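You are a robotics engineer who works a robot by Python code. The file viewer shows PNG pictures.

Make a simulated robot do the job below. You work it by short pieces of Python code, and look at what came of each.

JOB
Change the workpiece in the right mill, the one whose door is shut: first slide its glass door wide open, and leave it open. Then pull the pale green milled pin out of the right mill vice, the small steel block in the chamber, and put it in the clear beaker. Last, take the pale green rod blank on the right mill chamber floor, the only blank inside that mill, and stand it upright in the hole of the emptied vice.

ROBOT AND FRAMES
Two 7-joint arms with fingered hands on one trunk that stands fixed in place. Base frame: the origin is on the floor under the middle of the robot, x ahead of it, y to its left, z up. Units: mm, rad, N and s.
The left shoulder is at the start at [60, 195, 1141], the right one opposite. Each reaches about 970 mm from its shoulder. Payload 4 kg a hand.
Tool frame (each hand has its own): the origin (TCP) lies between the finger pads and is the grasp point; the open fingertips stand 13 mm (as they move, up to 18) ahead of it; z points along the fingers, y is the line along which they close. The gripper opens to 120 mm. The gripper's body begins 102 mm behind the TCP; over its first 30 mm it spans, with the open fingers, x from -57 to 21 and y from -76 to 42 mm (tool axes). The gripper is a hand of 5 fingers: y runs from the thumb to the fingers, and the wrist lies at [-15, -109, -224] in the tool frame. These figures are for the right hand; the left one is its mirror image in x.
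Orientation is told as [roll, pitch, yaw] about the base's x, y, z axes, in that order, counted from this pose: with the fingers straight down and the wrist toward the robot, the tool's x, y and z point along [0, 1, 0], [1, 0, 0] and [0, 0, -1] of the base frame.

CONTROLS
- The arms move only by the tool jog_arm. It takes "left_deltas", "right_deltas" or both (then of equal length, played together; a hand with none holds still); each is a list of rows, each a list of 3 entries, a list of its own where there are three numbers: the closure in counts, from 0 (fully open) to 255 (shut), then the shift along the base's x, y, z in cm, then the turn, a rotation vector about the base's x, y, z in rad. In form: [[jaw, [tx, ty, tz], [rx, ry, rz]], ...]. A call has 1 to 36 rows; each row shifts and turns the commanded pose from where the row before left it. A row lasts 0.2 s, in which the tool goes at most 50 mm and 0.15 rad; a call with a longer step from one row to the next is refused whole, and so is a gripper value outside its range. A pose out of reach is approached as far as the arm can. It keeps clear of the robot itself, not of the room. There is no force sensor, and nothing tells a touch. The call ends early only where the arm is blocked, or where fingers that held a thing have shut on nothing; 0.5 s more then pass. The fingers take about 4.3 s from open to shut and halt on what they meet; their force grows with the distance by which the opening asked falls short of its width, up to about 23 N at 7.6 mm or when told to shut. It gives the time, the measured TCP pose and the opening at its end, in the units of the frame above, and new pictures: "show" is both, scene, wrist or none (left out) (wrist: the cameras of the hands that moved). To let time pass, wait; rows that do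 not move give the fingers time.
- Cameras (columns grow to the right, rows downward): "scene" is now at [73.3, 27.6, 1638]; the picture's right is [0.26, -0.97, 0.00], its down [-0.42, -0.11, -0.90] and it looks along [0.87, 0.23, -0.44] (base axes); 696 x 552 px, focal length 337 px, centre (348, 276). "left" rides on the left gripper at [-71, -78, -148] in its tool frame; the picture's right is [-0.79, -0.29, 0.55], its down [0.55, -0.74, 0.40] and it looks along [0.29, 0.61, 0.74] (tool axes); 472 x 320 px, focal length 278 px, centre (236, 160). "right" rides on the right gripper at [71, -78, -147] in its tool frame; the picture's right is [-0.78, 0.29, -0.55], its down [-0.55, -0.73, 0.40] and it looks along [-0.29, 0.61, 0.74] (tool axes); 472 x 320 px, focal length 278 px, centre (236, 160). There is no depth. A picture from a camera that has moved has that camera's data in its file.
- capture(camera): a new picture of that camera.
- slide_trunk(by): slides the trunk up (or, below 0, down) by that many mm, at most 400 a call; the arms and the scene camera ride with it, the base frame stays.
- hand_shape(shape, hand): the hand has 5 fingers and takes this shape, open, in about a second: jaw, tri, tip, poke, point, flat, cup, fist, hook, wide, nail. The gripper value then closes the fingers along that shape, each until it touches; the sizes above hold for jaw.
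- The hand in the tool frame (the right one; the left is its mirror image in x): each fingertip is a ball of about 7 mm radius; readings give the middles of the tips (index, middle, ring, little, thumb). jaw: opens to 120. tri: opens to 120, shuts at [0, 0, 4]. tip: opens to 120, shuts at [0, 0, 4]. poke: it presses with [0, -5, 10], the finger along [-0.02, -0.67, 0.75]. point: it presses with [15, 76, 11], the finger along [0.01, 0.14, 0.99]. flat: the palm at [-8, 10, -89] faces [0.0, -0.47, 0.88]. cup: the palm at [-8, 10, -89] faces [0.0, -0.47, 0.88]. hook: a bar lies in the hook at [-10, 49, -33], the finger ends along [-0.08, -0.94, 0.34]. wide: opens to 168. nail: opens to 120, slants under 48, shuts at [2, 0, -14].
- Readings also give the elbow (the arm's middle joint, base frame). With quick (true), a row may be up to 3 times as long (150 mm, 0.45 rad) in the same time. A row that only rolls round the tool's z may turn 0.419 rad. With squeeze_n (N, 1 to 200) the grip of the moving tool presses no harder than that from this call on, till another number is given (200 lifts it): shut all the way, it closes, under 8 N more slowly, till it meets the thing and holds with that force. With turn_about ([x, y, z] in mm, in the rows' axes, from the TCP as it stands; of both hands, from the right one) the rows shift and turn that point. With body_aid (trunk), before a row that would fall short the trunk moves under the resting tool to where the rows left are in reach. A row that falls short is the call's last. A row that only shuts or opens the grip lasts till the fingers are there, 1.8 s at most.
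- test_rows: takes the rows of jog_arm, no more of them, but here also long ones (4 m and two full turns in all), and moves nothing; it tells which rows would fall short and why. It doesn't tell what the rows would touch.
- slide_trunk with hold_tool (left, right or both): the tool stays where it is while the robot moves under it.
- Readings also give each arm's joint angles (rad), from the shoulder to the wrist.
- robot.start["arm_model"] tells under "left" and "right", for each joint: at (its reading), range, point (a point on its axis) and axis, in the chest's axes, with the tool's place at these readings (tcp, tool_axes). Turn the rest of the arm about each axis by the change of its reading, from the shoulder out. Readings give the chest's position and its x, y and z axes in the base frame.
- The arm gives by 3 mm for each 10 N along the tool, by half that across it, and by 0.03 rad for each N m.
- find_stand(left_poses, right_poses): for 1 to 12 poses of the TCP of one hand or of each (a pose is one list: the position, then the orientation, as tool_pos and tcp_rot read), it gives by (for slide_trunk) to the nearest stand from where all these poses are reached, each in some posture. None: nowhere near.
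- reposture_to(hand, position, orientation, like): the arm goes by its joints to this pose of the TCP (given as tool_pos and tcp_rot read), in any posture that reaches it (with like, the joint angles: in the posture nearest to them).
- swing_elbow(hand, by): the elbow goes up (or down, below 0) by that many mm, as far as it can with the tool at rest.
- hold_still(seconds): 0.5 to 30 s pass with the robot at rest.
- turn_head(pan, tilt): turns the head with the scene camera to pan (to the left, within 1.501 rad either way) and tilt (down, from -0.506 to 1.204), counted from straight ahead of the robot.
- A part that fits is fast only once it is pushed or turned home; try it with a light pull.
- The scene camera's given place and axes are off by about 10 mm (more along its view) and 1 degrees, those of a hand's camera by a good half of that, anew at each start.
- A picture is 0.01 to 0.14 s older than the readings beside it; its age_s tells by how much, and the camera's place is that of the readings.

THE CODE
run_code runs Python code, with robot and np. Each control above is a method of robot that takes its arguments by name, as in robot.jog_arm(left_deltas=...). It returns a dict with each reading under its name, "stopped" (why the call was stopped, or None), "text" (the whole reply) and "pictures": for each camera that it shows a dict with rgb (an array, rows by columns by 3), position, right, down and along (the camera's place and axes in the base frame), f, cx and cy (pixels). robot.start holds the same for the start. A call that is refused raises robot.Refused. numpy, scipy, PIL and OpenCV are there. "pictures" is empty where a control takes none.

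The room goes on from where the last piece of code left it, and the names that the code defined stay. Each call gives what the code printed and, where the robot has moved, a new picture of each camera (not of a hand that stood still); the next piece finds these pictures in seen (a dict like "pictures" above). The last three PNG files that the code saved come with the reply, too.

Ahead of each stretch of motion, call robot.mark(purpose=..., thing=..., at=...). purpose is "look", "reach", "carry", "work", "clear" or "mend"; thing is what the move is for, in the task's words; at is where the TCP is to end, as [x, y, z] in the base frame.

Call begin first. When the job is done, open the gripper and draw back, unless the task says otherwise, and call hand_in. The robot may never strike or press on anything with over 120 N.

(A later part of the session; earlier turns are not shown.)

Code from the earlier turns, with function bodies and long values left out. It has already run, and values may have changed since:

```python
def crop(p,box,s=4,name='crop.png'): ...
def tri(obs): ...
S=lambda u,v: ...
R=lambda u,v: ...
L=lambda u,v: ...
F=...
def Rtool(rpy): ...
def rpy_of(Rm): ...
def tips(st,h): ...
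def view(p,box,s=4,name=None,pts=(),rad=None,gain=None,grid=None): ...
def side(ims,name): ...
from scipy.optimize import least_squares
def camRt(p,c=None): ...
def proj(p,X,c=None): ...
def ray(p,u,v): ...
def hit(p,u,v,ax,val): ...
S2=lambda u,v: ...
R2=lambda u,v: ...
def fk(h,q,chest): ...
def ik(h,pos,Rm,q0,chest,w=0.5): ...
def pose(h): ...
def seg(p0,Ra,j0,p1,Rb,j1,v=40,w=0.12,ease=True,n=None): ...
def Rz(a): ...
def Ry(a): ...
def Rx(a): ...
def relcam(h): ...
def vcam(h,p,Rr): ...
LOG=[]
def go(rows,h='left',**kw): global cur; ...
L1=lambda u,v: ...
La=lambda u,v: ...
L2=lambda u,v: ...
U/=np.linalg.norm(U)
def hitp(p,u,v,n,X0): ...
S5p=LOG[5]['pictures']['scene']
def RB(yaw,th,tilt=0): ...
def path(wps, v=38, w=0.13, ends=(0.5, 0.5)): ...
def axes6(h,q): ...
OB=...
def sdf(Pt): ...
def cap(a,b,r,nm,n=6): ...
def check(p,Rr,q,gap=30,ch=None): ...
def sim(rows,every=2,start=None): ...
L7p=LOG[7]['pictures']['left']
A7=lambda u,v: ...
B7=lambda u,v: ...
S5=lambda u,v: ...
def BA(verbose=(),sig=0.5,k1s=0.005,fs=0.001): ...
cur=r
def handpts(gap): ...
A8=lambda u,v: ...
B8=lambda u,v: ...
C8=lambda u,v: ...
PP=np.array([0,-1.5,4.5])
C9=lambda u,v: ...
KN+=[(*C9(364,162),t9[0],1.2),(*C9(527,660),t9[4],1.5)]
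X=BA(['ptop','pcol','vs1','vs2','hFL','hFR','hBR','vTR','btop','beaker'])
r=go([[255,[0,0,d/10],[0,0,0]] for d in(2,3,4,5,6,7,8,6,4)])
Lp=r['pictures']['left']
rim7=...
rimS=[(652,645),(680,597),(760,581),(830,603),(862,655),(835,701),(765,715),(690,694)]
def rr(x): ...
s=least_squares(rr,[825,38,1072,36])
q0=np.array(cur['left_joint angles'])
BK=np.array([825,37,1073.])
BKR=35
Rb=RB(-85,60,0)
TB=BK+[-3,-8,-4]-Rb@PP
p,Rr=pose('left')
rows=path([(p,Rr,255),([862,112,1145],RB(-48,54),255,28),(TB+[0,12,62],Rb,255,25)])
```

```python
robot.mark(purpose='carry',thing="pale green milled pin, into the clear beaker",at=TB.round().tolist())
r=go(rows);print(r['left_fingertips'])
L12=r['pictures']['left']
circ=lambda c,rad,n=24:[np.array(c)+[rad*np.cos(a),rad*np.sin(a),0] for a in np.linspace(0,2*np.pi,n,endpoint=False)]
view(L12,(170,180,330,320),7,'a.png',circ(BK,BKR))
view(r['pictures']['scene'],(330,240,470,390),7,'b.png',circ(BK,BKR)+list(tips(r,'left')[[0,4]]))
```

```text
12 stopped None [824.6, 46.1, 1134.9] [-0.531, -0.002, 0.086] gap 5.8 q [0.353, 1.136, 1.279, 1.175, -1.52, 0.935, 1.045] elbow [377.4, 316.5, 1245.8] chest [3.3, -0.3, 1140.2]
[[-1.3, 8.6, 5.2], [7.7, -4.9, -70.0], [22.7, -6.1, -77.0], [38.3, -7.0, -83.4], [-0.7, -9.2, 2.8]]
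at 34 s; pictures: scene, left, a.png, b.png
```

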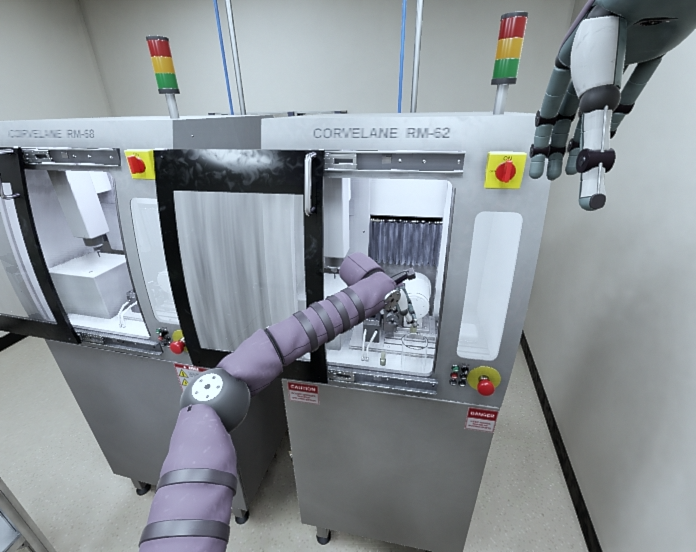

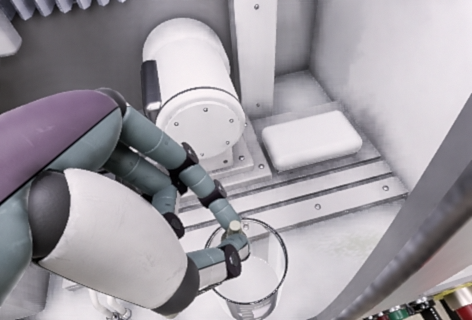

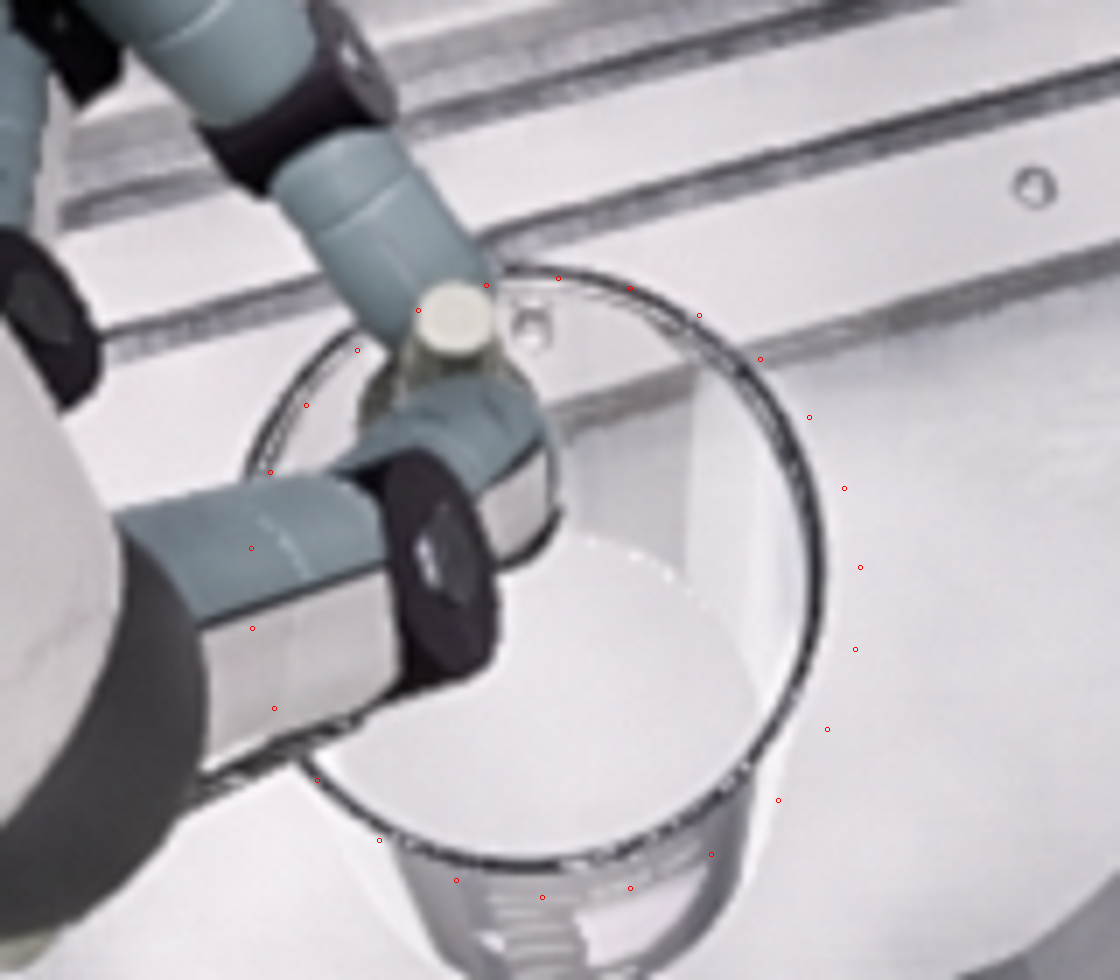

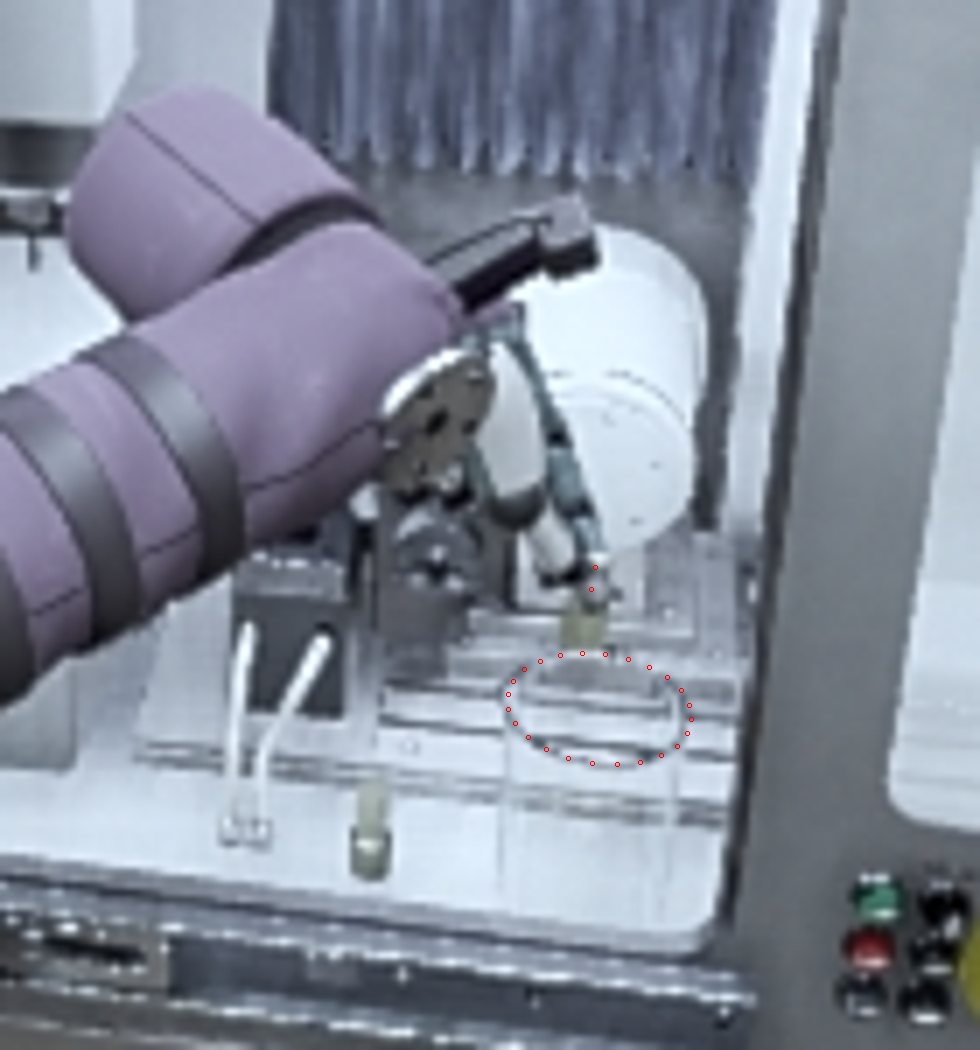

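```python
view(L12,(150,80,290,190),8,'a.png',[X[n] for n in('c1','c2','c3','c4','c5','c6')])
view(L12,(40,270,190,320),7,'b.png',[X['btop']])
view(r['pictures']['scene'],(395,305,435,345),20,'c.png',list(tips(r,'left')[[0,4]]))
```

```text
at 34 s; pictures: a.png, b.png, c.png
```

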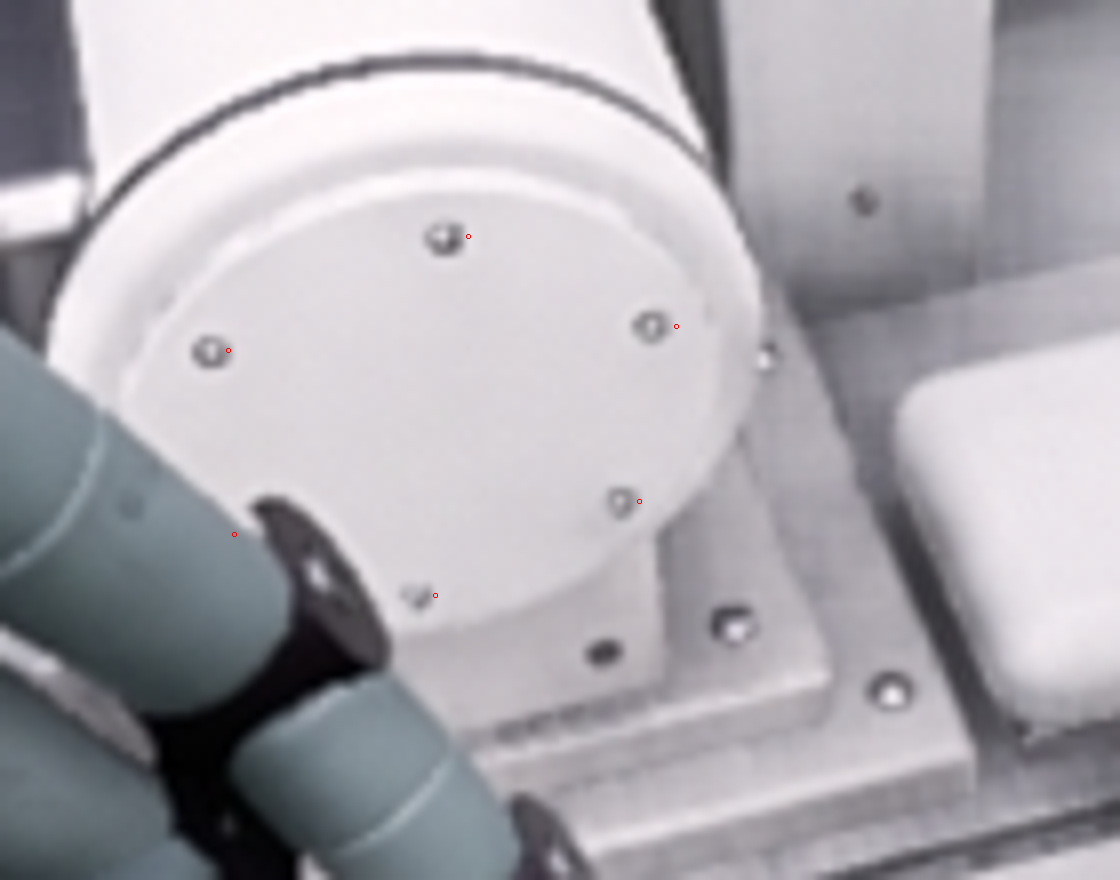

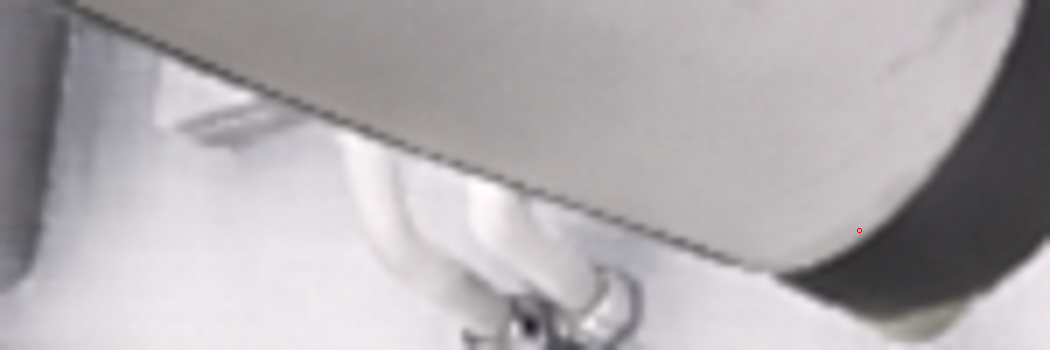

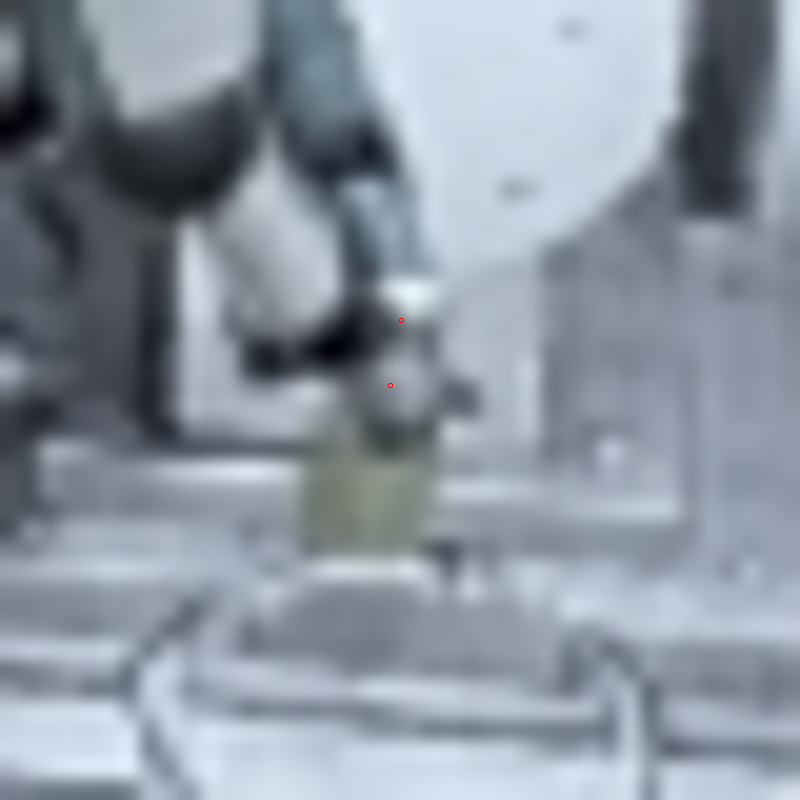

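```python
A12=lambda u,v:(L12,150+u/8,80+v/8);B12=lambda u,v:(L12,170+u/7,180+v/7)
F['c1'].append(A12(210,352));F['c6'].append(A12(444,237));F['c5'].append(A12(651,326));F['c4'].append(A12(621,502));F['c3'].append(A12(417,597))
F['s3']=[A12(603,653),B7(797,794),S5(787,518)];F['s4']=[A12(733,625),B7(841,833)];F['s5']=[A12(890,692),B7(863,904)]
F['s6']=[B12(531,327),A7(824,954)]
X=BA(['ptop','pcol','vs1','vs2','hFL','hFR','hBR','btop','c1','c5','s2','s6'])
print([(proj(p,Y)-[u,v]).round(1).tolist() for p,u,v,Y,s in KN if p['cam']=='left'])
rim12=[(255,470),(300,378),(350,328),(540,270),(660,305),(750,383),(805,490),(817,590),(795,700),(735,785),(640,843),(520,865),(400,838),(310,770)]
def rr(x):
    o=[np.linalg.norm(hit(*A7(u,v),2,x[2])[:2]-x[:2])-x[3] for u,v in rim7[1:]]+[2*(np.linalg.norm(hit(*B12(u,v),2,x[2])[:2]-x[:2])-x[3]) for u,v in rim12]
    return o+[.5*(np.linalg.norm(hit(*S5(u,v),2,x[2])[:2]-x[:2])-x[3]) for u,v in rimS]
s=least_squares(rr,[825,38,1072,36]);print(s.x,np.round(s.fun,1))
BK=s.x[:3];BKR=s.x[3]
```

```text
scene [ 1.6  3.2 -9.8] [-0.46, 0.08, 1.16] [0.0002, 0.0001]
left [ 5.2 -6.2  3.6] [-0.35, 0.14, -0.29] [0.002, 0.0]
right [  0.6   2.5 -17.1] [-0.73, -0.11, -0.12] [-0.0011, -0.0001]
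cost 54.47127904418656
ptop [ 919.2  172.1 1098.1] [[-0.7, -0.7], [0.2, -0.2], [0.8, -0.8], [-0.8, -0.0]]
pcol [ 919.3  171.9 1077.8] [[-0.9, -0.9], [0.4, 0.3], [0.9, -0.9], [-0.9, -0.1]]
vs1 [ 903.4  187.  1075.2] [[-0.7, -1.0], [0.8, -0.8], [-0.8, -0.0]]
vs2 [ 904.7  155.2 1075.2] [[-0.7, -1.0], [0.8, -0.8]]
hFL [ 909.   180.7 1075.2] [[-1.0, -1.4], [0.7, -0.6], [-0.6, -0.0]]
hFR [ 910.   161.8 1075.1] [[-0.6, -0.9], [0.8, -0.9]]
hBR [ 929.1  162.9 1075.1] [[1.4, -0.9], [-1.2, -0.0]]
btop [ 823.   122.4 1018.8] [[-0.7, -1.2], [0.3, 0.1]]
c1 [ 941.2   73.5 1124.9] [[-1.2, -1.2], [0.4, 0.2], [1.2, -0.7], [1.3, -0.0]]
c5 [ 943.1   22.6 1113.6] [[-1.3, -1.8], [0.2, 0.1], [1.7, 0.0]]
s2 [885.2 115.8 994.6] [[-0.6, -1.2], [0.2, 0.1], [0.8, -0.8]]
s6 [892.9  25.6 985.9] [[1.4, 0.0], [-1.0, -1.7]]
[[1.9, 0.8], [3.4, -0.3], [1.4, 0.8], [-0.5, -0.6], [-2.0, 0.7], [-0.1, 0.5], [-0.9, -0.3], [-0.9, 1.1], [0.6, 0.1], [-1.5, 2.5], [-0.7, -3.3], [-0.4, 4.0], [-0.7, -2.0], [-0.0, -1.2]]
[ 828.3   39.2 1071.3   34. ] [-2.  -1.4  0.1  2.3 -3.6 -3.1 -2.  -0.6  1.3  2.2  2.5 -0.3  1.3  1.7
  1.  -0.4 -1.8 -2.  -1.4  0.2  0.5 -0.2 -0.1  0.5  0.6  0.9  0.9  1.8
  1.7  0.3  1.1  1.5  1.5]
at 34 s; pictures: none, as the robot has not moved
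```

```python
p,Rr=pose('left');S12=LOG[12]['pictures']['scene']
for nm,a,b in[('IP',B12(415,565),(300,355)),('MCP',B12(40,740),(175,160)),('iDIP',B12(300,95),(380,165))]:
    Y,e=tri([a,(S12,395+b[0]/20,305+b[1]/20)]);print(nm,Rr.T@(Y-p),e)
def handpts(gap):
    g=gap/2+7
    H=cap([-74,-84,-155],[-20,-60,-160],22,'cam',3)+cap([15,-109,-224],[15,-35,-125],38,'l7')
    H+=cap([0,-g,4],[4,-g-9,-7],8,'thumb',3)+cap([4,-g-9,-7],[10,-g*.7-28,-38],11,'thumb',4)+cap([10,-g*.7-28,-42],[0,-30,-100],18,'thumbB',3)
    H+=cap([0,g,5],[-2,g+14,-10],8,'fing',3)+cap([-2,g+14,-10],[-6,g*.7+24,-35],10,'fing',3)+cap([-6,g*.7+24,-35],[-11,28,-90],13,'fing',3)
    for x in(10,28,45):H+=cap([x,22,-90],[x,34,-50],13,'ring',3)+cap([x,34,-50],[x,8,-38],11,'ring',3)+cap([x,8,-38],[x-3,-10,-58],10,'ring',3)
    for x in(-4,18,38):H+=cap([x,15,-95],[x,-25,-125],20,'palm',3)
    return H
q0=np.array(cur['left_joint angles'])
for off in([0,-8,0],[0,-8,-4],[0,-8,-8],[0,-10,-6],[2,-10,-6]):
    print(off,check(BK+off-Rb@PP,Rb,q0,16)[2][:3])
```

```text
IP [  2.8 -20.3 -12.2] [array([-3.9,  1. ]), array([0.9, 0.1])]
MCP [  0.8 -36.7 -56. ] [array([ 1.3, -0.1]), array([-0.2, -0.1])]
iDIP [ -3.7  22.6 -11.3] [array([ 3.4, -0.7]), array([-0.8, -0.1])]
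[0, -8, 0] [(2, 'beaker', 'thumb'), (30, 'jamb', 'cam'), (46, 'vice', 'ring')]
[0, -8, -4] [(0, 'beaker', 'fing'), (30, 'jamb', 'cam'), (45, 'vice', 'ring')]
[0, -8, -8] [(-3, 'beaker', 'fing'), (30, 'jamb', 'cam'), (44, 'vice', 'ring')]
[0, -10, -6] [(-1, 'beaker', 'fing'), (28, 'jamb', 'cam'), (46, 'vice', 'ring')]
[2, -10, -6] [(-2, 'beaker', 'fing'), (28, 'jamb', 'cam'), (45, 'vice', 'ring')]
at 34 s; pictures: none, as the robot has not moved
```

```python
p,Rr=pose('left')
TB=BK+[0,-7,0]-Rb@np.array([0,0,4.5])
rows=path([(p,Rr,255),(TB+[0,2,14],Rb,255,18),(TB,Rb,255,8)])
r=go(rows);print(TB,tips(r,'left')[[0,4]])
view(r['pictures']['left'],(160,160,320,310),6,'a.png',circ(BK,BKR))
mid=tips(r,'left')[[0,4]].mean(0)
if np.linalg.norm(mid[:2]-BK[:2])<13 and r['left_finger_gap']>4:
    robot.mark(purpose='clear',thing="pale green milled pin, let go in the beaker",at=TB.round().tolist())
    r=go([[221,[0,0,0],[0,0,0]]])
    view(r['pictures']['left'],(160,170,320,320),6,'b.png',circ(BK,BKR))
    view(r['pictures']['scene'],(360,290,460,390),8,'c.png')
```

```text
13 stopped None [826.2, 33.5, 1077.1] [-0.522, -0.001, 0.087] gap 5.8 q [0.375, 1.199, 1.222, 1.232, -1.607, 0.857, 1.117] elbow [384.0, 319.3, 1218.1] chest [2.1, -0.5, 1139.8]
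[ 828.1   34.4 1075.2] [[ 835.1   30.5 1073.2]
 [ 817.2   30.7 1075. ]]
14 stopped None [826.5, 33.5, 1076.9] [-0.522, -0.001, 0.087] gap 14.7 q [0.374, 1.201, 1.222, 1.23, -1.607, 0.857, 1.117] elbow [384.0, 319.3, 1218.1] chest [2.1, -0.5, 1139.8]
at 37 s; pictures: scene, left, a.png, b.png, c.png
```

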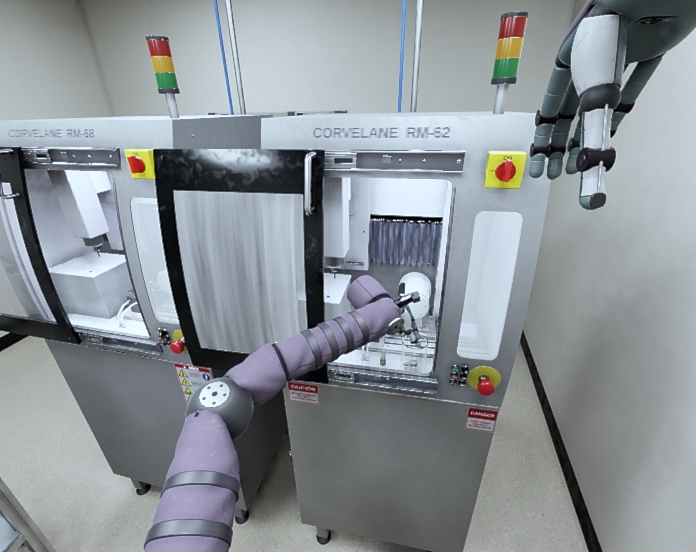

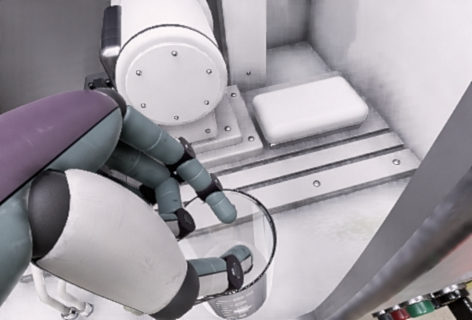

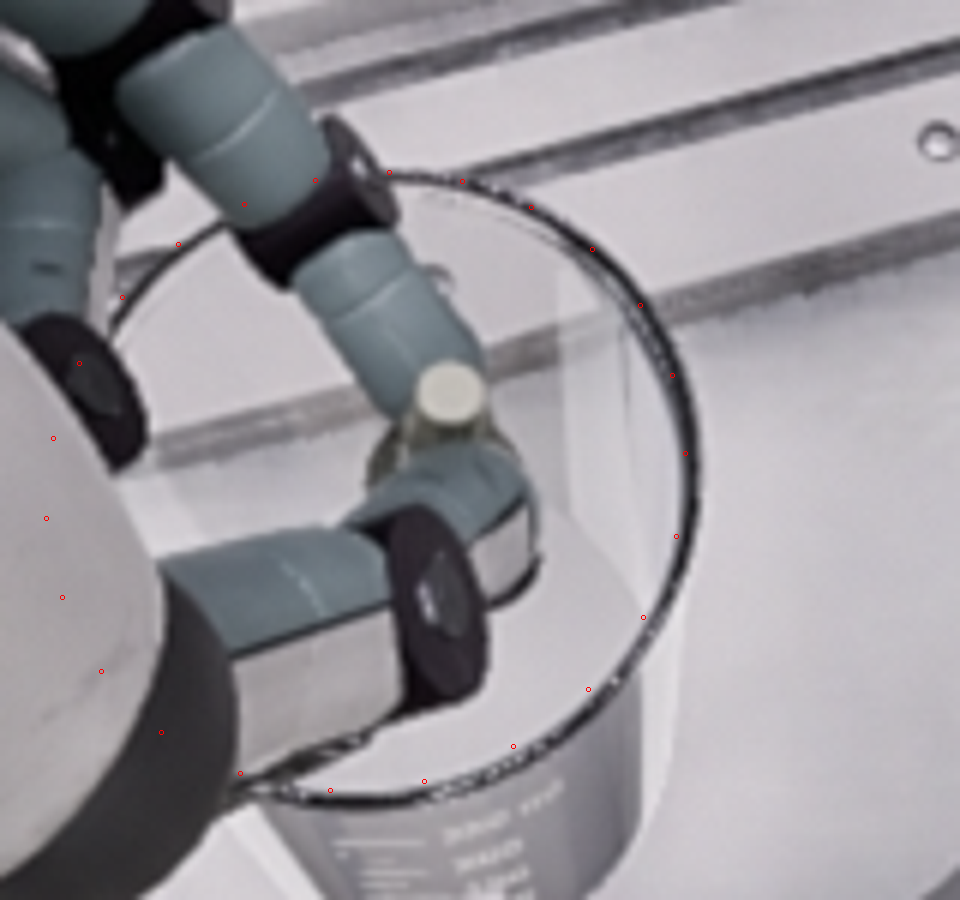

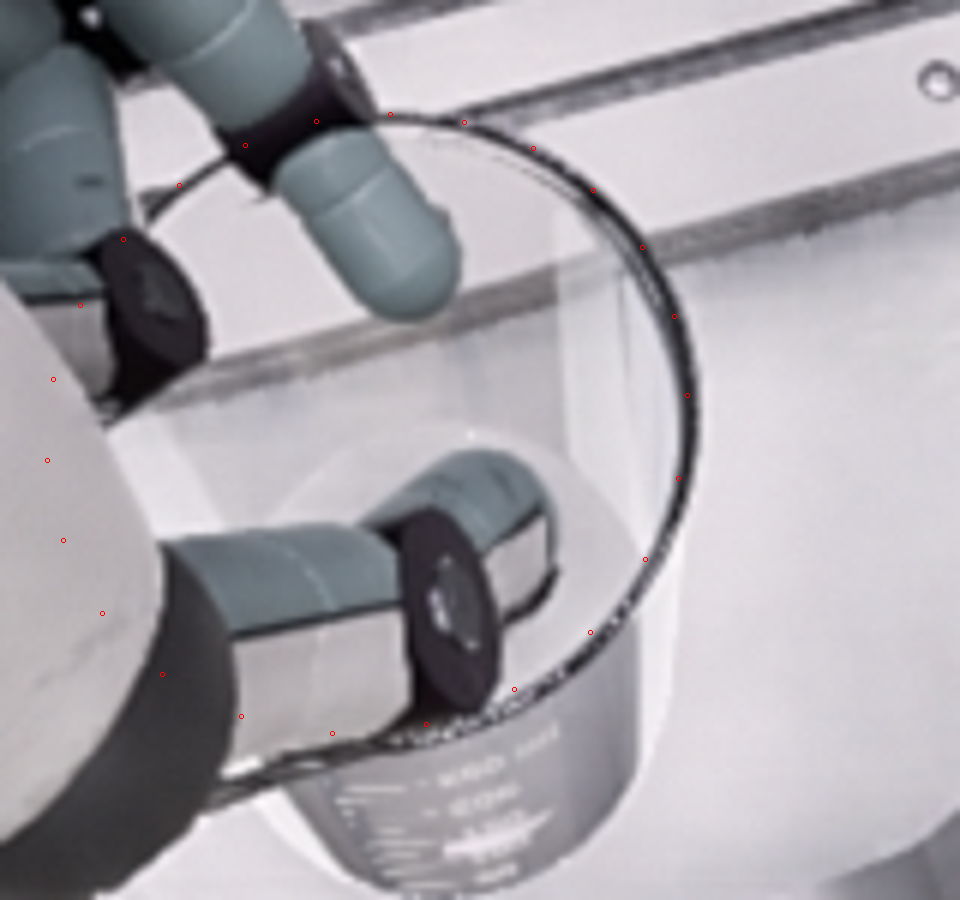

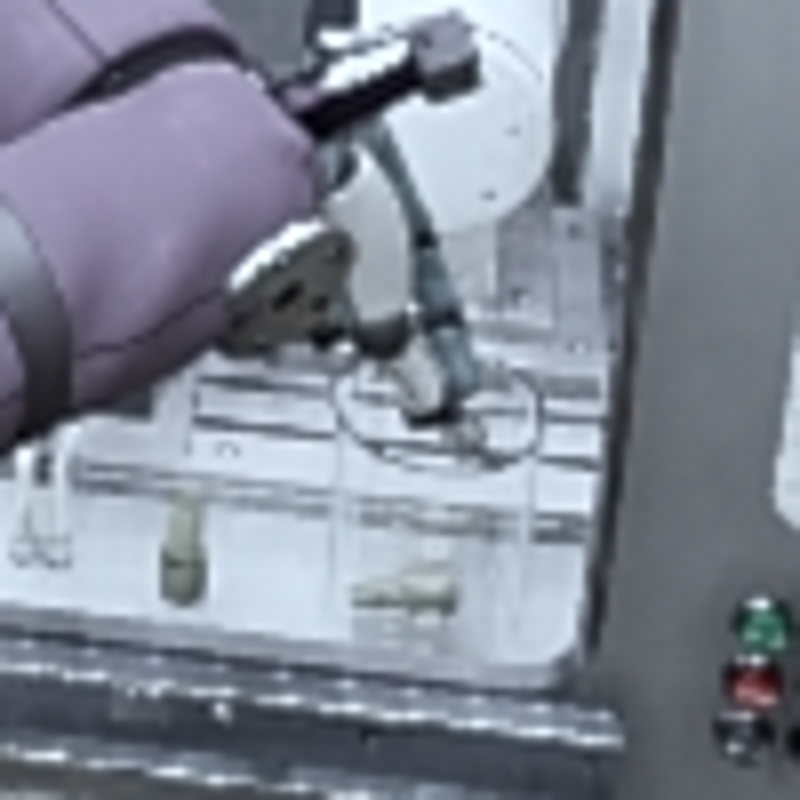

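```python
q0=np.array(cur['left_joint angles']);BKR=35
print('hose feet',tri([A7(187,597),S5(342,795)]),tri([A7(218,632),S5(375,797)]))
print('hose top',tri([A7(385,352),S5(362,558)]),tri([A7(485,440),S5(450,572)]))
print('hose mid',tri([A7(255,562),S5(381,700)]))
print('sill', tri([B7(350,915),S5(440,868)]))
OB['floor']=([740,-200,900],[1200,500,979]);OB['plate']=([868,-100,900],[1100,222,996]);OB['hose']=([835,150,900],[897,192,1045])
BL=np.array([823,122.5,1003.])
for th_ in(52,56):
  for yaw in(-30,-40,-50,-60,-70,-80):
    Rb=RB(yaw,th_);q,e,res,pts=check(BL-Rb@np.array([0,0,4.5]),Rb,q0,32);print(th_,yaw,q.round(2).tolist(),round(e,1),res[:5])
```

```text
hose feet (array([830.1, 182. , 977.6]), [array([-0.6, -0.8]), array([0.6, 0.1])]) (array([829.4, 169.5, 979.7]), [array([-0.6, -0.8]), array([0.6, 0.1])])
hose top (array([ 889.8,  187.1, 1041. ]), [array([-0.6, -0.7]), array([0.5, 0.1])]) (array([ 895.2,  155. , 1036.2]), [array([-0.4, -0.4]), array([0.3, 0.1])])
hose mid (array([ 830.3,  168.3, 1023.6]), [array([-0.5, -0.6]), array([0.4, 0.1])])
sill (array([786.6, 125.1, 990.9]), [array([-6.5, -6.7]), array([5.2, 0.5])])
52 -30 [0.54, 1.31, 1.16, 1.58, -2.4, 1.33, 2.43] 0.0 [(-14, 'sill', 'ring'), (-10, 'hose', 'fing'), (16, 'floor', 'fing'), (22, 'beaker', 'thumb'), (26, 'plate', 'fing')]
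52 -40 [0.62, 1.33, 1.22, 1.6, -2.4, 1.19, 2.26] 0.0 [(-16, 'hose', 'fing'), (-12, 'sill', 'thumbB'), (16, 'floor', 'fing'), (23, 'plate', 'fing'), (26, 'beaker', 'thumb')]
52 -50 [0.67, 1.34, 1.26, 1.6, -2.35, 1.04, 2.06] 0.0 [(-19, 'hose', 'fing'), (-13, 'sill', 'thumbB'), (16, 'floor', 'fing'), (19, 'plate', 'fing'), (30, 'beaker', 'thumb')]
52 -60 [0.7, 1.33, 1.27, 1.56, -2.22, 0.89, 1.84] 0.0 [(-20, 'hose', 'fing'), (-12, 'sill', 'thumbB'), (16, 'floor', 'fing'), (16, 'plate', 'fing'), (20, 'door', 'wrist')]
52 -70 [0.69, 1.28, 1.24, 1.5, -2.0, 0.73, 1.57] 0.0 [(-18, 'hose', 'ring'), (-13, 'door', 'wrist'), (-10, 'sill', 'thumbB'), (13, 'plate', 'fing'), (16, 'floor', 'fing')]
52 -80 [0.66, 1.25, 1.23, 1.4, -1.67, 0.65, 1.19] 0.0 [(-39, 'door', 'wrist'), (-22, 'hose', 'ring'), (-6, 'sill', 'thumbB'), (12, 'plate', 'fing'), (16, 'floor', 'fing')]
56 -30 [0.49, 1.26, 1.11, 1.54, -2.29, 1.33, 2.39] 0.0 [(-11, 'hose', 'fing'), (-9, 'sill', 'ring'), (16, 'floor', 'fing'), (21, 'beaker', 'thumb'), (26, 'plate', 'fing')]
56 -40 [0.56, 1.27, 1.16, 1.57, -2.3, 1.2, 2.22] 0.0 [(-15, 'hose', 'fing'), (-9, 'sill', 'thumbB'), (16, 'floor', 'fing'), (23, 'plate', 'fing'), (26, 'beaker', 'thumb')]
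56 -50 [0.62, 1.28, 1.2, 1.57, -2.26, 1.06, 2.03] 0.0 [(-19, 'hose', 'fing'), (-10, 'sill', 'thumbB'), (16, 'floor', 'fing'), (19, 'plate', 'fing'), (30, 'beaker', 'thumb')]
56 -60 [0.65, 1.27, 1.22, 1.54, -2.16, 0.91, 1.82] 0.0 [(-19, 'hose', 'fing'), (-10, 'sill', 'thumbB'), (16, 'floor', 'fing'), (16, 'plate', 'fing'), (26, 'door', 'wrist')]
56 -70 [0.65, 1.24, 1.2, 1.48, -1.96, 0.77, 1.55] 0.0 [(-15, 'hose', 'ring'), (-8, 'sill', 'thumbB'), (-7, 'door', 'wrist'), (14, 'plate', 'fing'), (16, 'floor', 'fing')]
56 -80 [0.63, 1.23, 1.21, 1.39, -1.69, 0.7, 1.19] 0.0 [(-40, 'door', 'wrist'), (-24, 'hose', 'ring'), (-5, 'sill', 'thumbB'), (12, 'plate', 'fing'), (16, 'floor', 'fing')]
at 37 s; pictures: none, as the robot has not moved
```

```python
view(L7p,(195,200,335,320),8,'a.png',gain=(10,100))
view(S5p,(320,330,450,400),9,'b.png',gain=(5,100))
view(LOG[14]['pictures']['left'],(0,230,240,320),5,'c.png',[[830,182,978],[829.4,169.5,980],[830,168,1023],X['btop']])
```

```text
at 37 s; pictures: a.png, b.png, c.png
```

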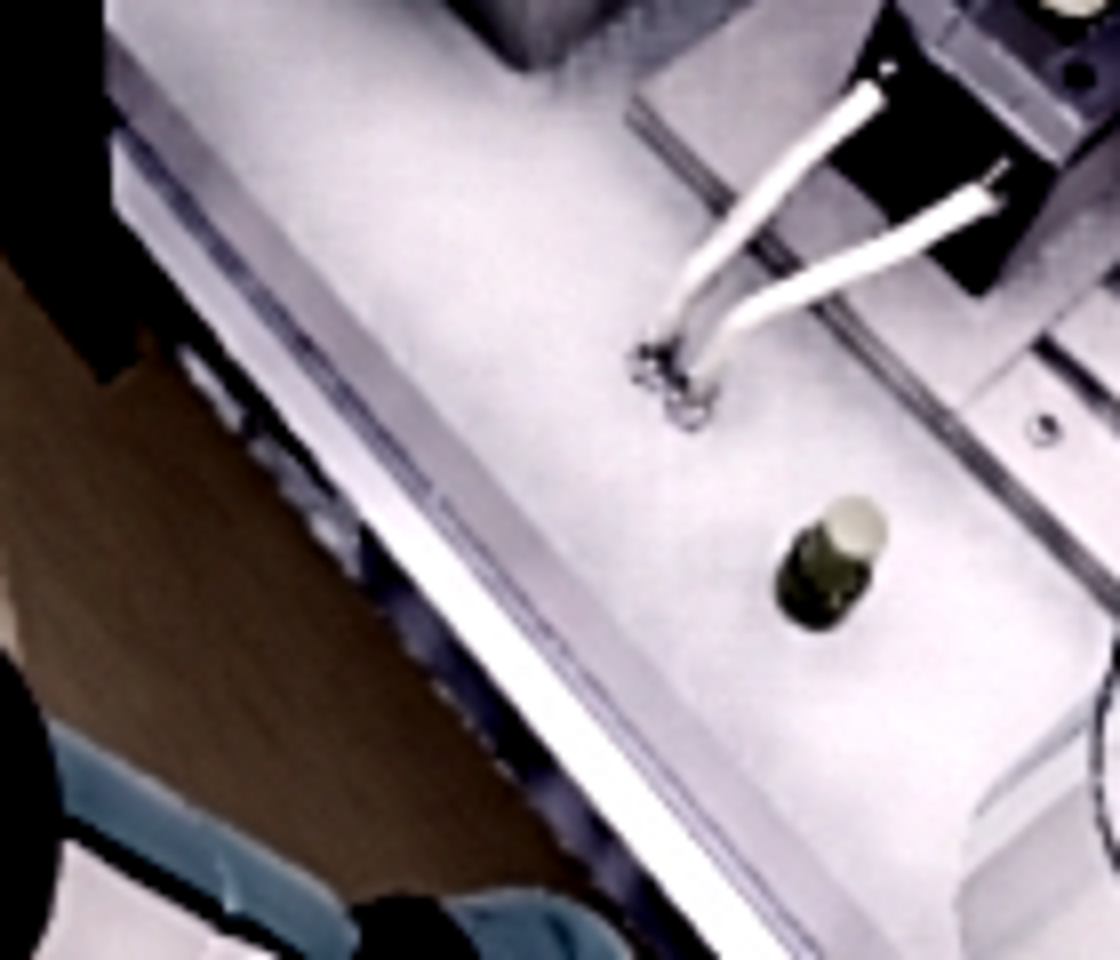

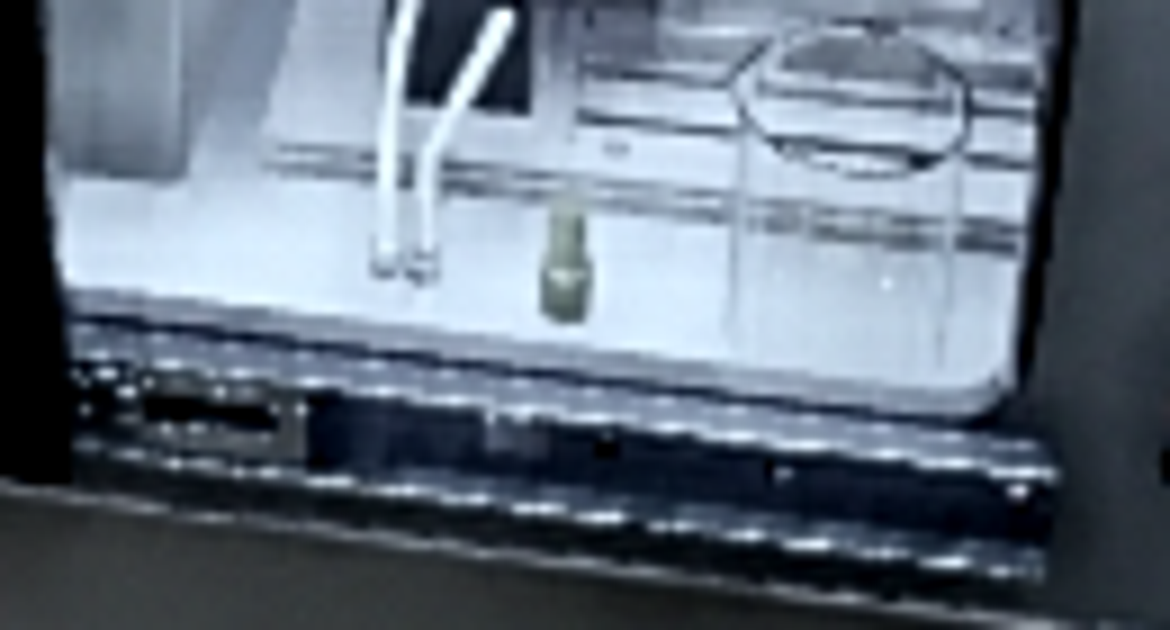

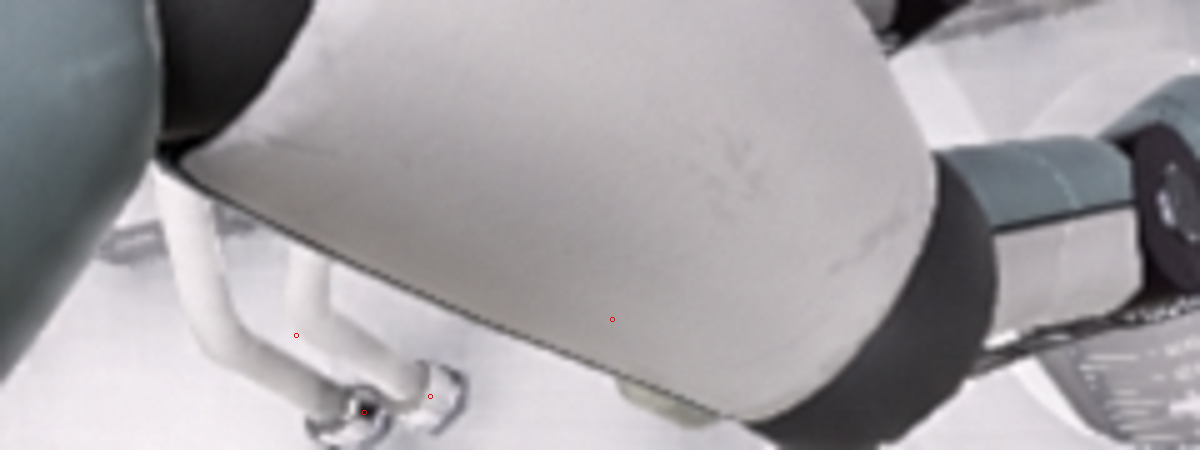

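```python
def triline(a,b):
    rows_=[];rhs=[]
    for o_ in(a,b):
        o,d=ray(*o_);n=np.cross(d,U);rows_.append(n);rhs.append(n@o)
    rows_.append([0,1,0]);rhs.append(122)
    return np.linalg.solve(rows_,rhs)
a7=lambda u,v:(L7p,195+u/8,200+v/8);s5=lambda u,v:(S5p,320+u/9,330+v/9)
print('sill inner',triline(a7(640,655),s5(565,346)),'sill outer',triline(a7(560,640),s5(565,371)),'rail outer',triline(a7(520,715),s5(565,420)),'plate',triline(a7(960,425),s5(565,178)))
L14=LOG[14]['pictures']['left']
print('bend R',tri([(L14,310/5,230+318/5),a7(735,315),s5(432,140)]),'bend L',tri([(L14,217/5,230+337/5),a7(690,275),s5(389,70)]))
HOSE=[np.array(h,float) for h in([[829,169,979],[833,168,1020],[860,162,1033],[895,155,1037]],[[830,182,979],[833,183,1028],[860,185,1038],[892,187,1041]])]
OB.pop('hose');OB['sill']=([730,-50,900],[760,400,1022])
sdf0=sdf
def sdf(Pt):
    o=sdf0(Pt);d=np.full(len(Pt),1e9)
    for h in HOSE:
        for a,b in zip(h[:-1],h[1:]):
            t=np.clip((Pt-a)@(b-a)/((b-a)@(b-a)),0,1);d=np.minimum(d,np.linalg.norm(Pt-a-t[:,None]*(b-a),axis=1)-4)
    o['hose']=d;return o
for th_ in(52,56,60):
  for yaw in(-10,-20,-30,-40,-50,-60):
    Rb=RB(yaw,th_);q,e,res,pts=check(BL+[0,0,2]-Rb@np.array([0,0,4.5]),Rb,q0,28);print(th_,yaw,q.round(2).tolist(),round(e,1),res[:4])
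for th_ in(52,56,60):
  for yaw in(-15,-20,-30):
    Rb=RB(yaw,th_);q,e,res,pts=check(np.array([919.5,172,1115])-Rb@np.array([0,0,4.5]),Rb,q0,12);print('vice',th_,yaw,q.round(2).tolist(),round(e,1),res[:3])
```

```text
sill inner [ 774.1  122.  1005.4] sill outer [ 763.1  122.  1005.5] rail outer [ 748.4  122.  1000.1] plate [872.  122.  990.2]
bend R (array([ 831.3,  166.8, 1027.5]), [array([-4.2, -0.1]), array([ 0.5, -0.3]), array([0.6, 0.8])]) bend L (array([ 824.1,  174.1, 1049.6]), [array([-18.6,   2.4]), array([ 2.7, -2. ]), array([2.4, 3.5])])
52 -10 [0.35, 1.29, 1.03, 1.45, -2.27, 1.56, 2.72] 0.0 [(-12, 'sill', 'ring'), (1, 'hose', 'fing'), (13, 'beaker', 'thumb'), (18, 'floor', 'fing')]
52 -20 [0.45, 1.29, 1.09, 1.54, -2.35, 1.45, 2.59] 0.0 [(-10, 'sill', 'ring'), (-3, 'hose', 'fing'), (18, 'beaker', 'thumb'), (18, 'floor', 'fing')]
52 -30 [0.54, 1.31, 1.16, 1.58, -2.39, 1.33, 2.43] 0.0 [(-5, 'sill', 'ring'), (-3, 'hose', 'fing'), (18, 'floor', 'fing'), (23, 'beaker', 'thumb')]
52 -40 [0.62, 1.33, 1.22, 1.6, -2.4, 1.19, 2.25] 0.0 [(-4, 'hose', 'fing'), (-3, 'sill', 'ring'), (18, 'floor', 'fing'), (24, 'plate', 'fing')]
52 -50 [0.67, 1.34, 1.26, 1.6, -2.35, 1.04, 2.06] 0.0 [(-4, 'hose', 'fing'), (-3, 'sill', 'thumbB'), (18, 'floor', 'fing'), (22, 'plate', 'fing')]
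52 -60 [0.7, 1.32, 1.27, 1.56, -2.22, 0.89, 1.84] 0.0 [(-7, 'hose', 'ring'), (-2, 'sill', 'thumbB'), (18, 'floor', 'fing'), (18, 'plate', 'fing')]
56 -10 [0.3, 1.26, 0.99, 1.4, -2.17, 1.55, 2.66] 0.0 [(-9, 'sill', 'ring'), (0, 'hose', 'fing'), (13, 'beaker', 'thumb'), (18, 'floor', 'fing')]
56 -20 [0.4, 1.25, 1.05, 1.49, -2.24, 1.45, 2.54] 0.0 [(-8, 'sill', 'ring'), (-3, 'hose', 'fing'), (18, 'beaker', 'thumb'), (18, 'floor', 'fing')]
56 -30 [0.49, 1.26, 1.11, 1.54, -2.29, 1.33, 2.39] 0.0 [(-4, 'sill', 'ring'), (-2, 'hose', 'fing'), (18, 'floor', 'fing'), (23, 'beaker', 'thumb')]
56 -40 [0.56, 1.27, 1.16, 1.57, -2.3, 1.2, 2.22] 0.0 [(-4, 'hose', 'fing'), (0, 'sill', 'thumbB'), (18, 'floor', 'fing'), (24, 'plate', 'fing')]
56 -50 [0.62, 1.28, 1.2, 1.57, -2.26, 1.06, 2.03] 0.0 [(-3, 'hose', 'fing'), (0, 'sill', 'thumbB'), (18, 'floor', 'fing'), (21, 'plate', 'fing')]
56 -60 [0.65, 1.27, 1.22, 1.54, -2.15, 0.91, 1.81] 0.0 [(-7, 'hose', 'ring'), (0, 'sill', 'thumbB'), (18, 'floor', 'fing'), (18, 'plate', 'fing')]
60 -10 [0.25, 1.24, 0.95, 1.33, -2.07, 1.55, 2.59] 0.0 [(-6, 'sill', 'ring'), (0, 'hose', 'fing'), (11, 'beaker', 'thumbB'), (18, 'floor', 'fing')]
60 -20 [0.34, 1.23, 1.01, 1.43, -2.14, 1.45, 2.48] 0.0 [(-3, 'hose', 'fing'), (-3, 'sill', 'ring'), (17, 'beaker', 'thumb'), (18, 'floor', 'fing')]
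60 -30 [0.43, 1.22, 1.06, 1.49, -2.18, 1.33, 2.34] 0.0 [(-2, 'hose', 'fing'), (0, 'sill', 'ring'), (18, 'floor', 'fing'), (22, 'beaker', 'thumb')]
60 -40 [0.5, 1.22, 1.11, 1.52, -2.2, 1.21, 2.18] 0.0 [(-3, 'hose', 'fing'), (3, 'sill', 'thumbB'), (18, 'floor', 'fing'), (24, 'plate', 'fing')]
60 -50 [0.56, 1.23, 1.15, 1.53, -2.17, 1.07, 2.0] 0.0 [(-2, 'hose', 'fing'), (3, 'sill', 'thumbB'), (18, 'floor', 'fing'), (21, 'plate', 'fing')]
60 -60 [0.6, 1.22, 1.17, 1.51, -2.09, 0.94, 1.78] 0.0 [(-5, 'hose', 'ring'), (3, 'sill', 'thumbB'), (18, 'floor', 'fing'), (19, 'plate', 'fing')]
vice 52 -15 [0.11, 1.25, 0.95, 0.81, -2.05, 1.28, 2.24] 0.0 [(15, 'box', 'ring'), (25, 'spindle', 'fing'), (30, 'blk', 'thumb')]
vice 52 -20 [0.16, 1.23, 0.98, 0.89, -2.06, 1.22, 2.19] 0.0 [(10, 'box', 'ring'), (22, 'spindle', 'fing'), (31, 'blk', 'thumb')]
vice 52 -30 [0.25, 1.2, 1.04, 0.97, -2.04, 1.1, 2.06] 0.0 [(1, 'box', 'ring'), (14, 'spindle', 'palm'), (32, 'vice', 'fing')]
vice 56 -15 [-0.01, 1.3, 0.89, 0.58, -1.95, 1.28, 2.08] 0.0 [(16, 'box', 'ring'), (22, 'jamb', 'wrist'), (27, 'spindle', 'fing')]
vice 56 -20 [0.07, 1.26, 0.94, 0.72, -1.97, 1.24, 2.06] 0.0 [(11, 'box', 'ring'), (23, 'spindle', 'palm'), (31, 'blk', 'thumb')]
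vice 56 -30 [0.17, 1.21, 1.0, 0.85, -1.95, 1.14, 1.94] 0.0 [(2, 'box', 'ring'), (13, 'spindle', 'palm'), (32, 'vice', 'fing')]
vice 60 -15 [-0.15, 1.31, 0.52, 0.39, -1.57, 1.23, 1.95] 7.9 [(15, 'jamb', 'wrist'), (16, 'box', 'ring'), (28, 'spindle', 'fing')]
vice 60 -20 [-0.13, 1.31, 0.57, 0.39, -1.58, 1.19, 1.86] 2.3 [(11, 'box', 'ring'), (23, 'spindle', 'palm'), (25, 'jamb', 'wrist')]
vice 60 -30 [0.07, 1.25, 0.96, 0.65, -1.88, 1.17, 1.8] 0.0 [(3, 'box', 'ring'), (13, 'spindle', 'palm'), (32, 'vice', 'fing')]
at 37 s; pictures: none, as the robot has not moved
```

```python
OB['sill']=([745,-50,900],[776,400,1008])
def inplane(i,u,v,x):
    r=LOG[i];p=np.array(r['left_tool_pos']);Rr=Rtool(r['left_tcp_rot']);o,d=ray(r['pictures']['left'],u,v);o=Rr.T@(o-p);d=Rr.T@d
    return o+d*(x-o[0])/d[0]
ims=[]
for i in(9,14):
    r=LOG[i];p=np.array(r['left_tool_pos']);Rr=Rtool(r['left_tcp_rot'])
    H=[h for h in handpts(r['left_finger_gap']) if h[2] in('fing','thumb')]
    ims.append(view(r['pictures']['left'],(110,90,270,320),4,None,[p+Rr@h[0] for h in H],8.5))
side(ims,'a.png')
print(inplane(9,207,184,-2),inplane(9,178,152,-6),inplane(14,208,188,-2),inplane(14,180,157,-6))
for th_ in(48,52):
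  for yaw in(5,0,-10,-20):
    Rb=RB(yaw,th_);q,e,res,pts=check(BL+[0,0,2]-Rb@np.array([0,0,4.5]),Rb,q0,21);print(th_,yaw,q.round(2).tolist(),round(e,1),res[:5])
```

```text
[ -2.   29.4 -15.2] [ -6.   38.2 -44.2] [ -2.   26.8 -13.9] [ -6.   35.5 -41.9]
48 5 [0.22, 1.34, 0.97, 1.32, -2.23, 1.72, 2.93] 0.0 [(-13, 'sill', 'ring'), (4, 'beaker', 'thumbB'), (11, 'hose', 'fing'), (16, 'floor', 'ring'), (18, 'jamb', 'wrist')]
48 0 [0.28, 1.33, 1.0, 1.39, -2.28, 1.68, 2.88] 0.0 [(-13, 'sill', 'ring'), (8, 'beaker', 'thumbB'), (9, 'hose', 'fing'), (16, 'floor', 'ring'), (29, 'jamb', 'cam')]
48 -10 [0.39, 1.33, 1.07, 1.5, -2.38, 1.58, 2.77] 0.0 [(-13, 'sill', 'ring'), (4, 'hose', 'fing'), (16, 'floor', 'ring'), (17, 'beaker', 'thumb'), (35, 'plate', 'fing')]
48 -20 [0.5, 1.34, 1.14, 1.58, -2.46, 1.46, 2.63] 0.0 [(-13, 'sill', 'ring'), (1, 'hose', 'fing'), (16, 'floor', 'ring'), (21, 'beaker', 'thumb'), (32, 'plate', 'fing')]
52 5 [0.18, 1.32, 0.94, 1.26, -2.13, 1.7, 2.87] 0.0 [(-8, 'sill', 'ring'), (2, 'beaker', 'thumbB'), (8, 'jamb', 'wrist'), (11, 'hose', 'fing'), (18, 'floor', 'fing')]
52 0 [0.23, 1.3, 0.97, 1.33, -2.18, 1.66, 2.83] 0.0 [(-8, 'sill', 'ring'), (7, 'beaker', 'thumbB'), (8, 'hose', 'fing'), (18, 'floor', 'fing'), (22, 'jamb', 'wrist')]
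52 -10 [0.35, 1.29, 1.03, 1.45, -2.27, 1.56, 2.72] 0.0 [(-8, 'sill', 'ring'), (4, 'hose', 'fing'), (16, 'beaker', 'thumb'), (18, 'floor', 'fing'), (35, 'plate', 'fing')]
52 -20 [0.45, 1.29, 1.09, 1.54, -2.35, 1.45, 2.59] 0.0 [(-8, 'sill', 'ring'), (1, 'hose', 'fing'), (18, 'floor', 'fing'), (20, 'beaker', 'thumb'), (32, 'plate', 'fing')]
at 37 s; pictures: a.png
```

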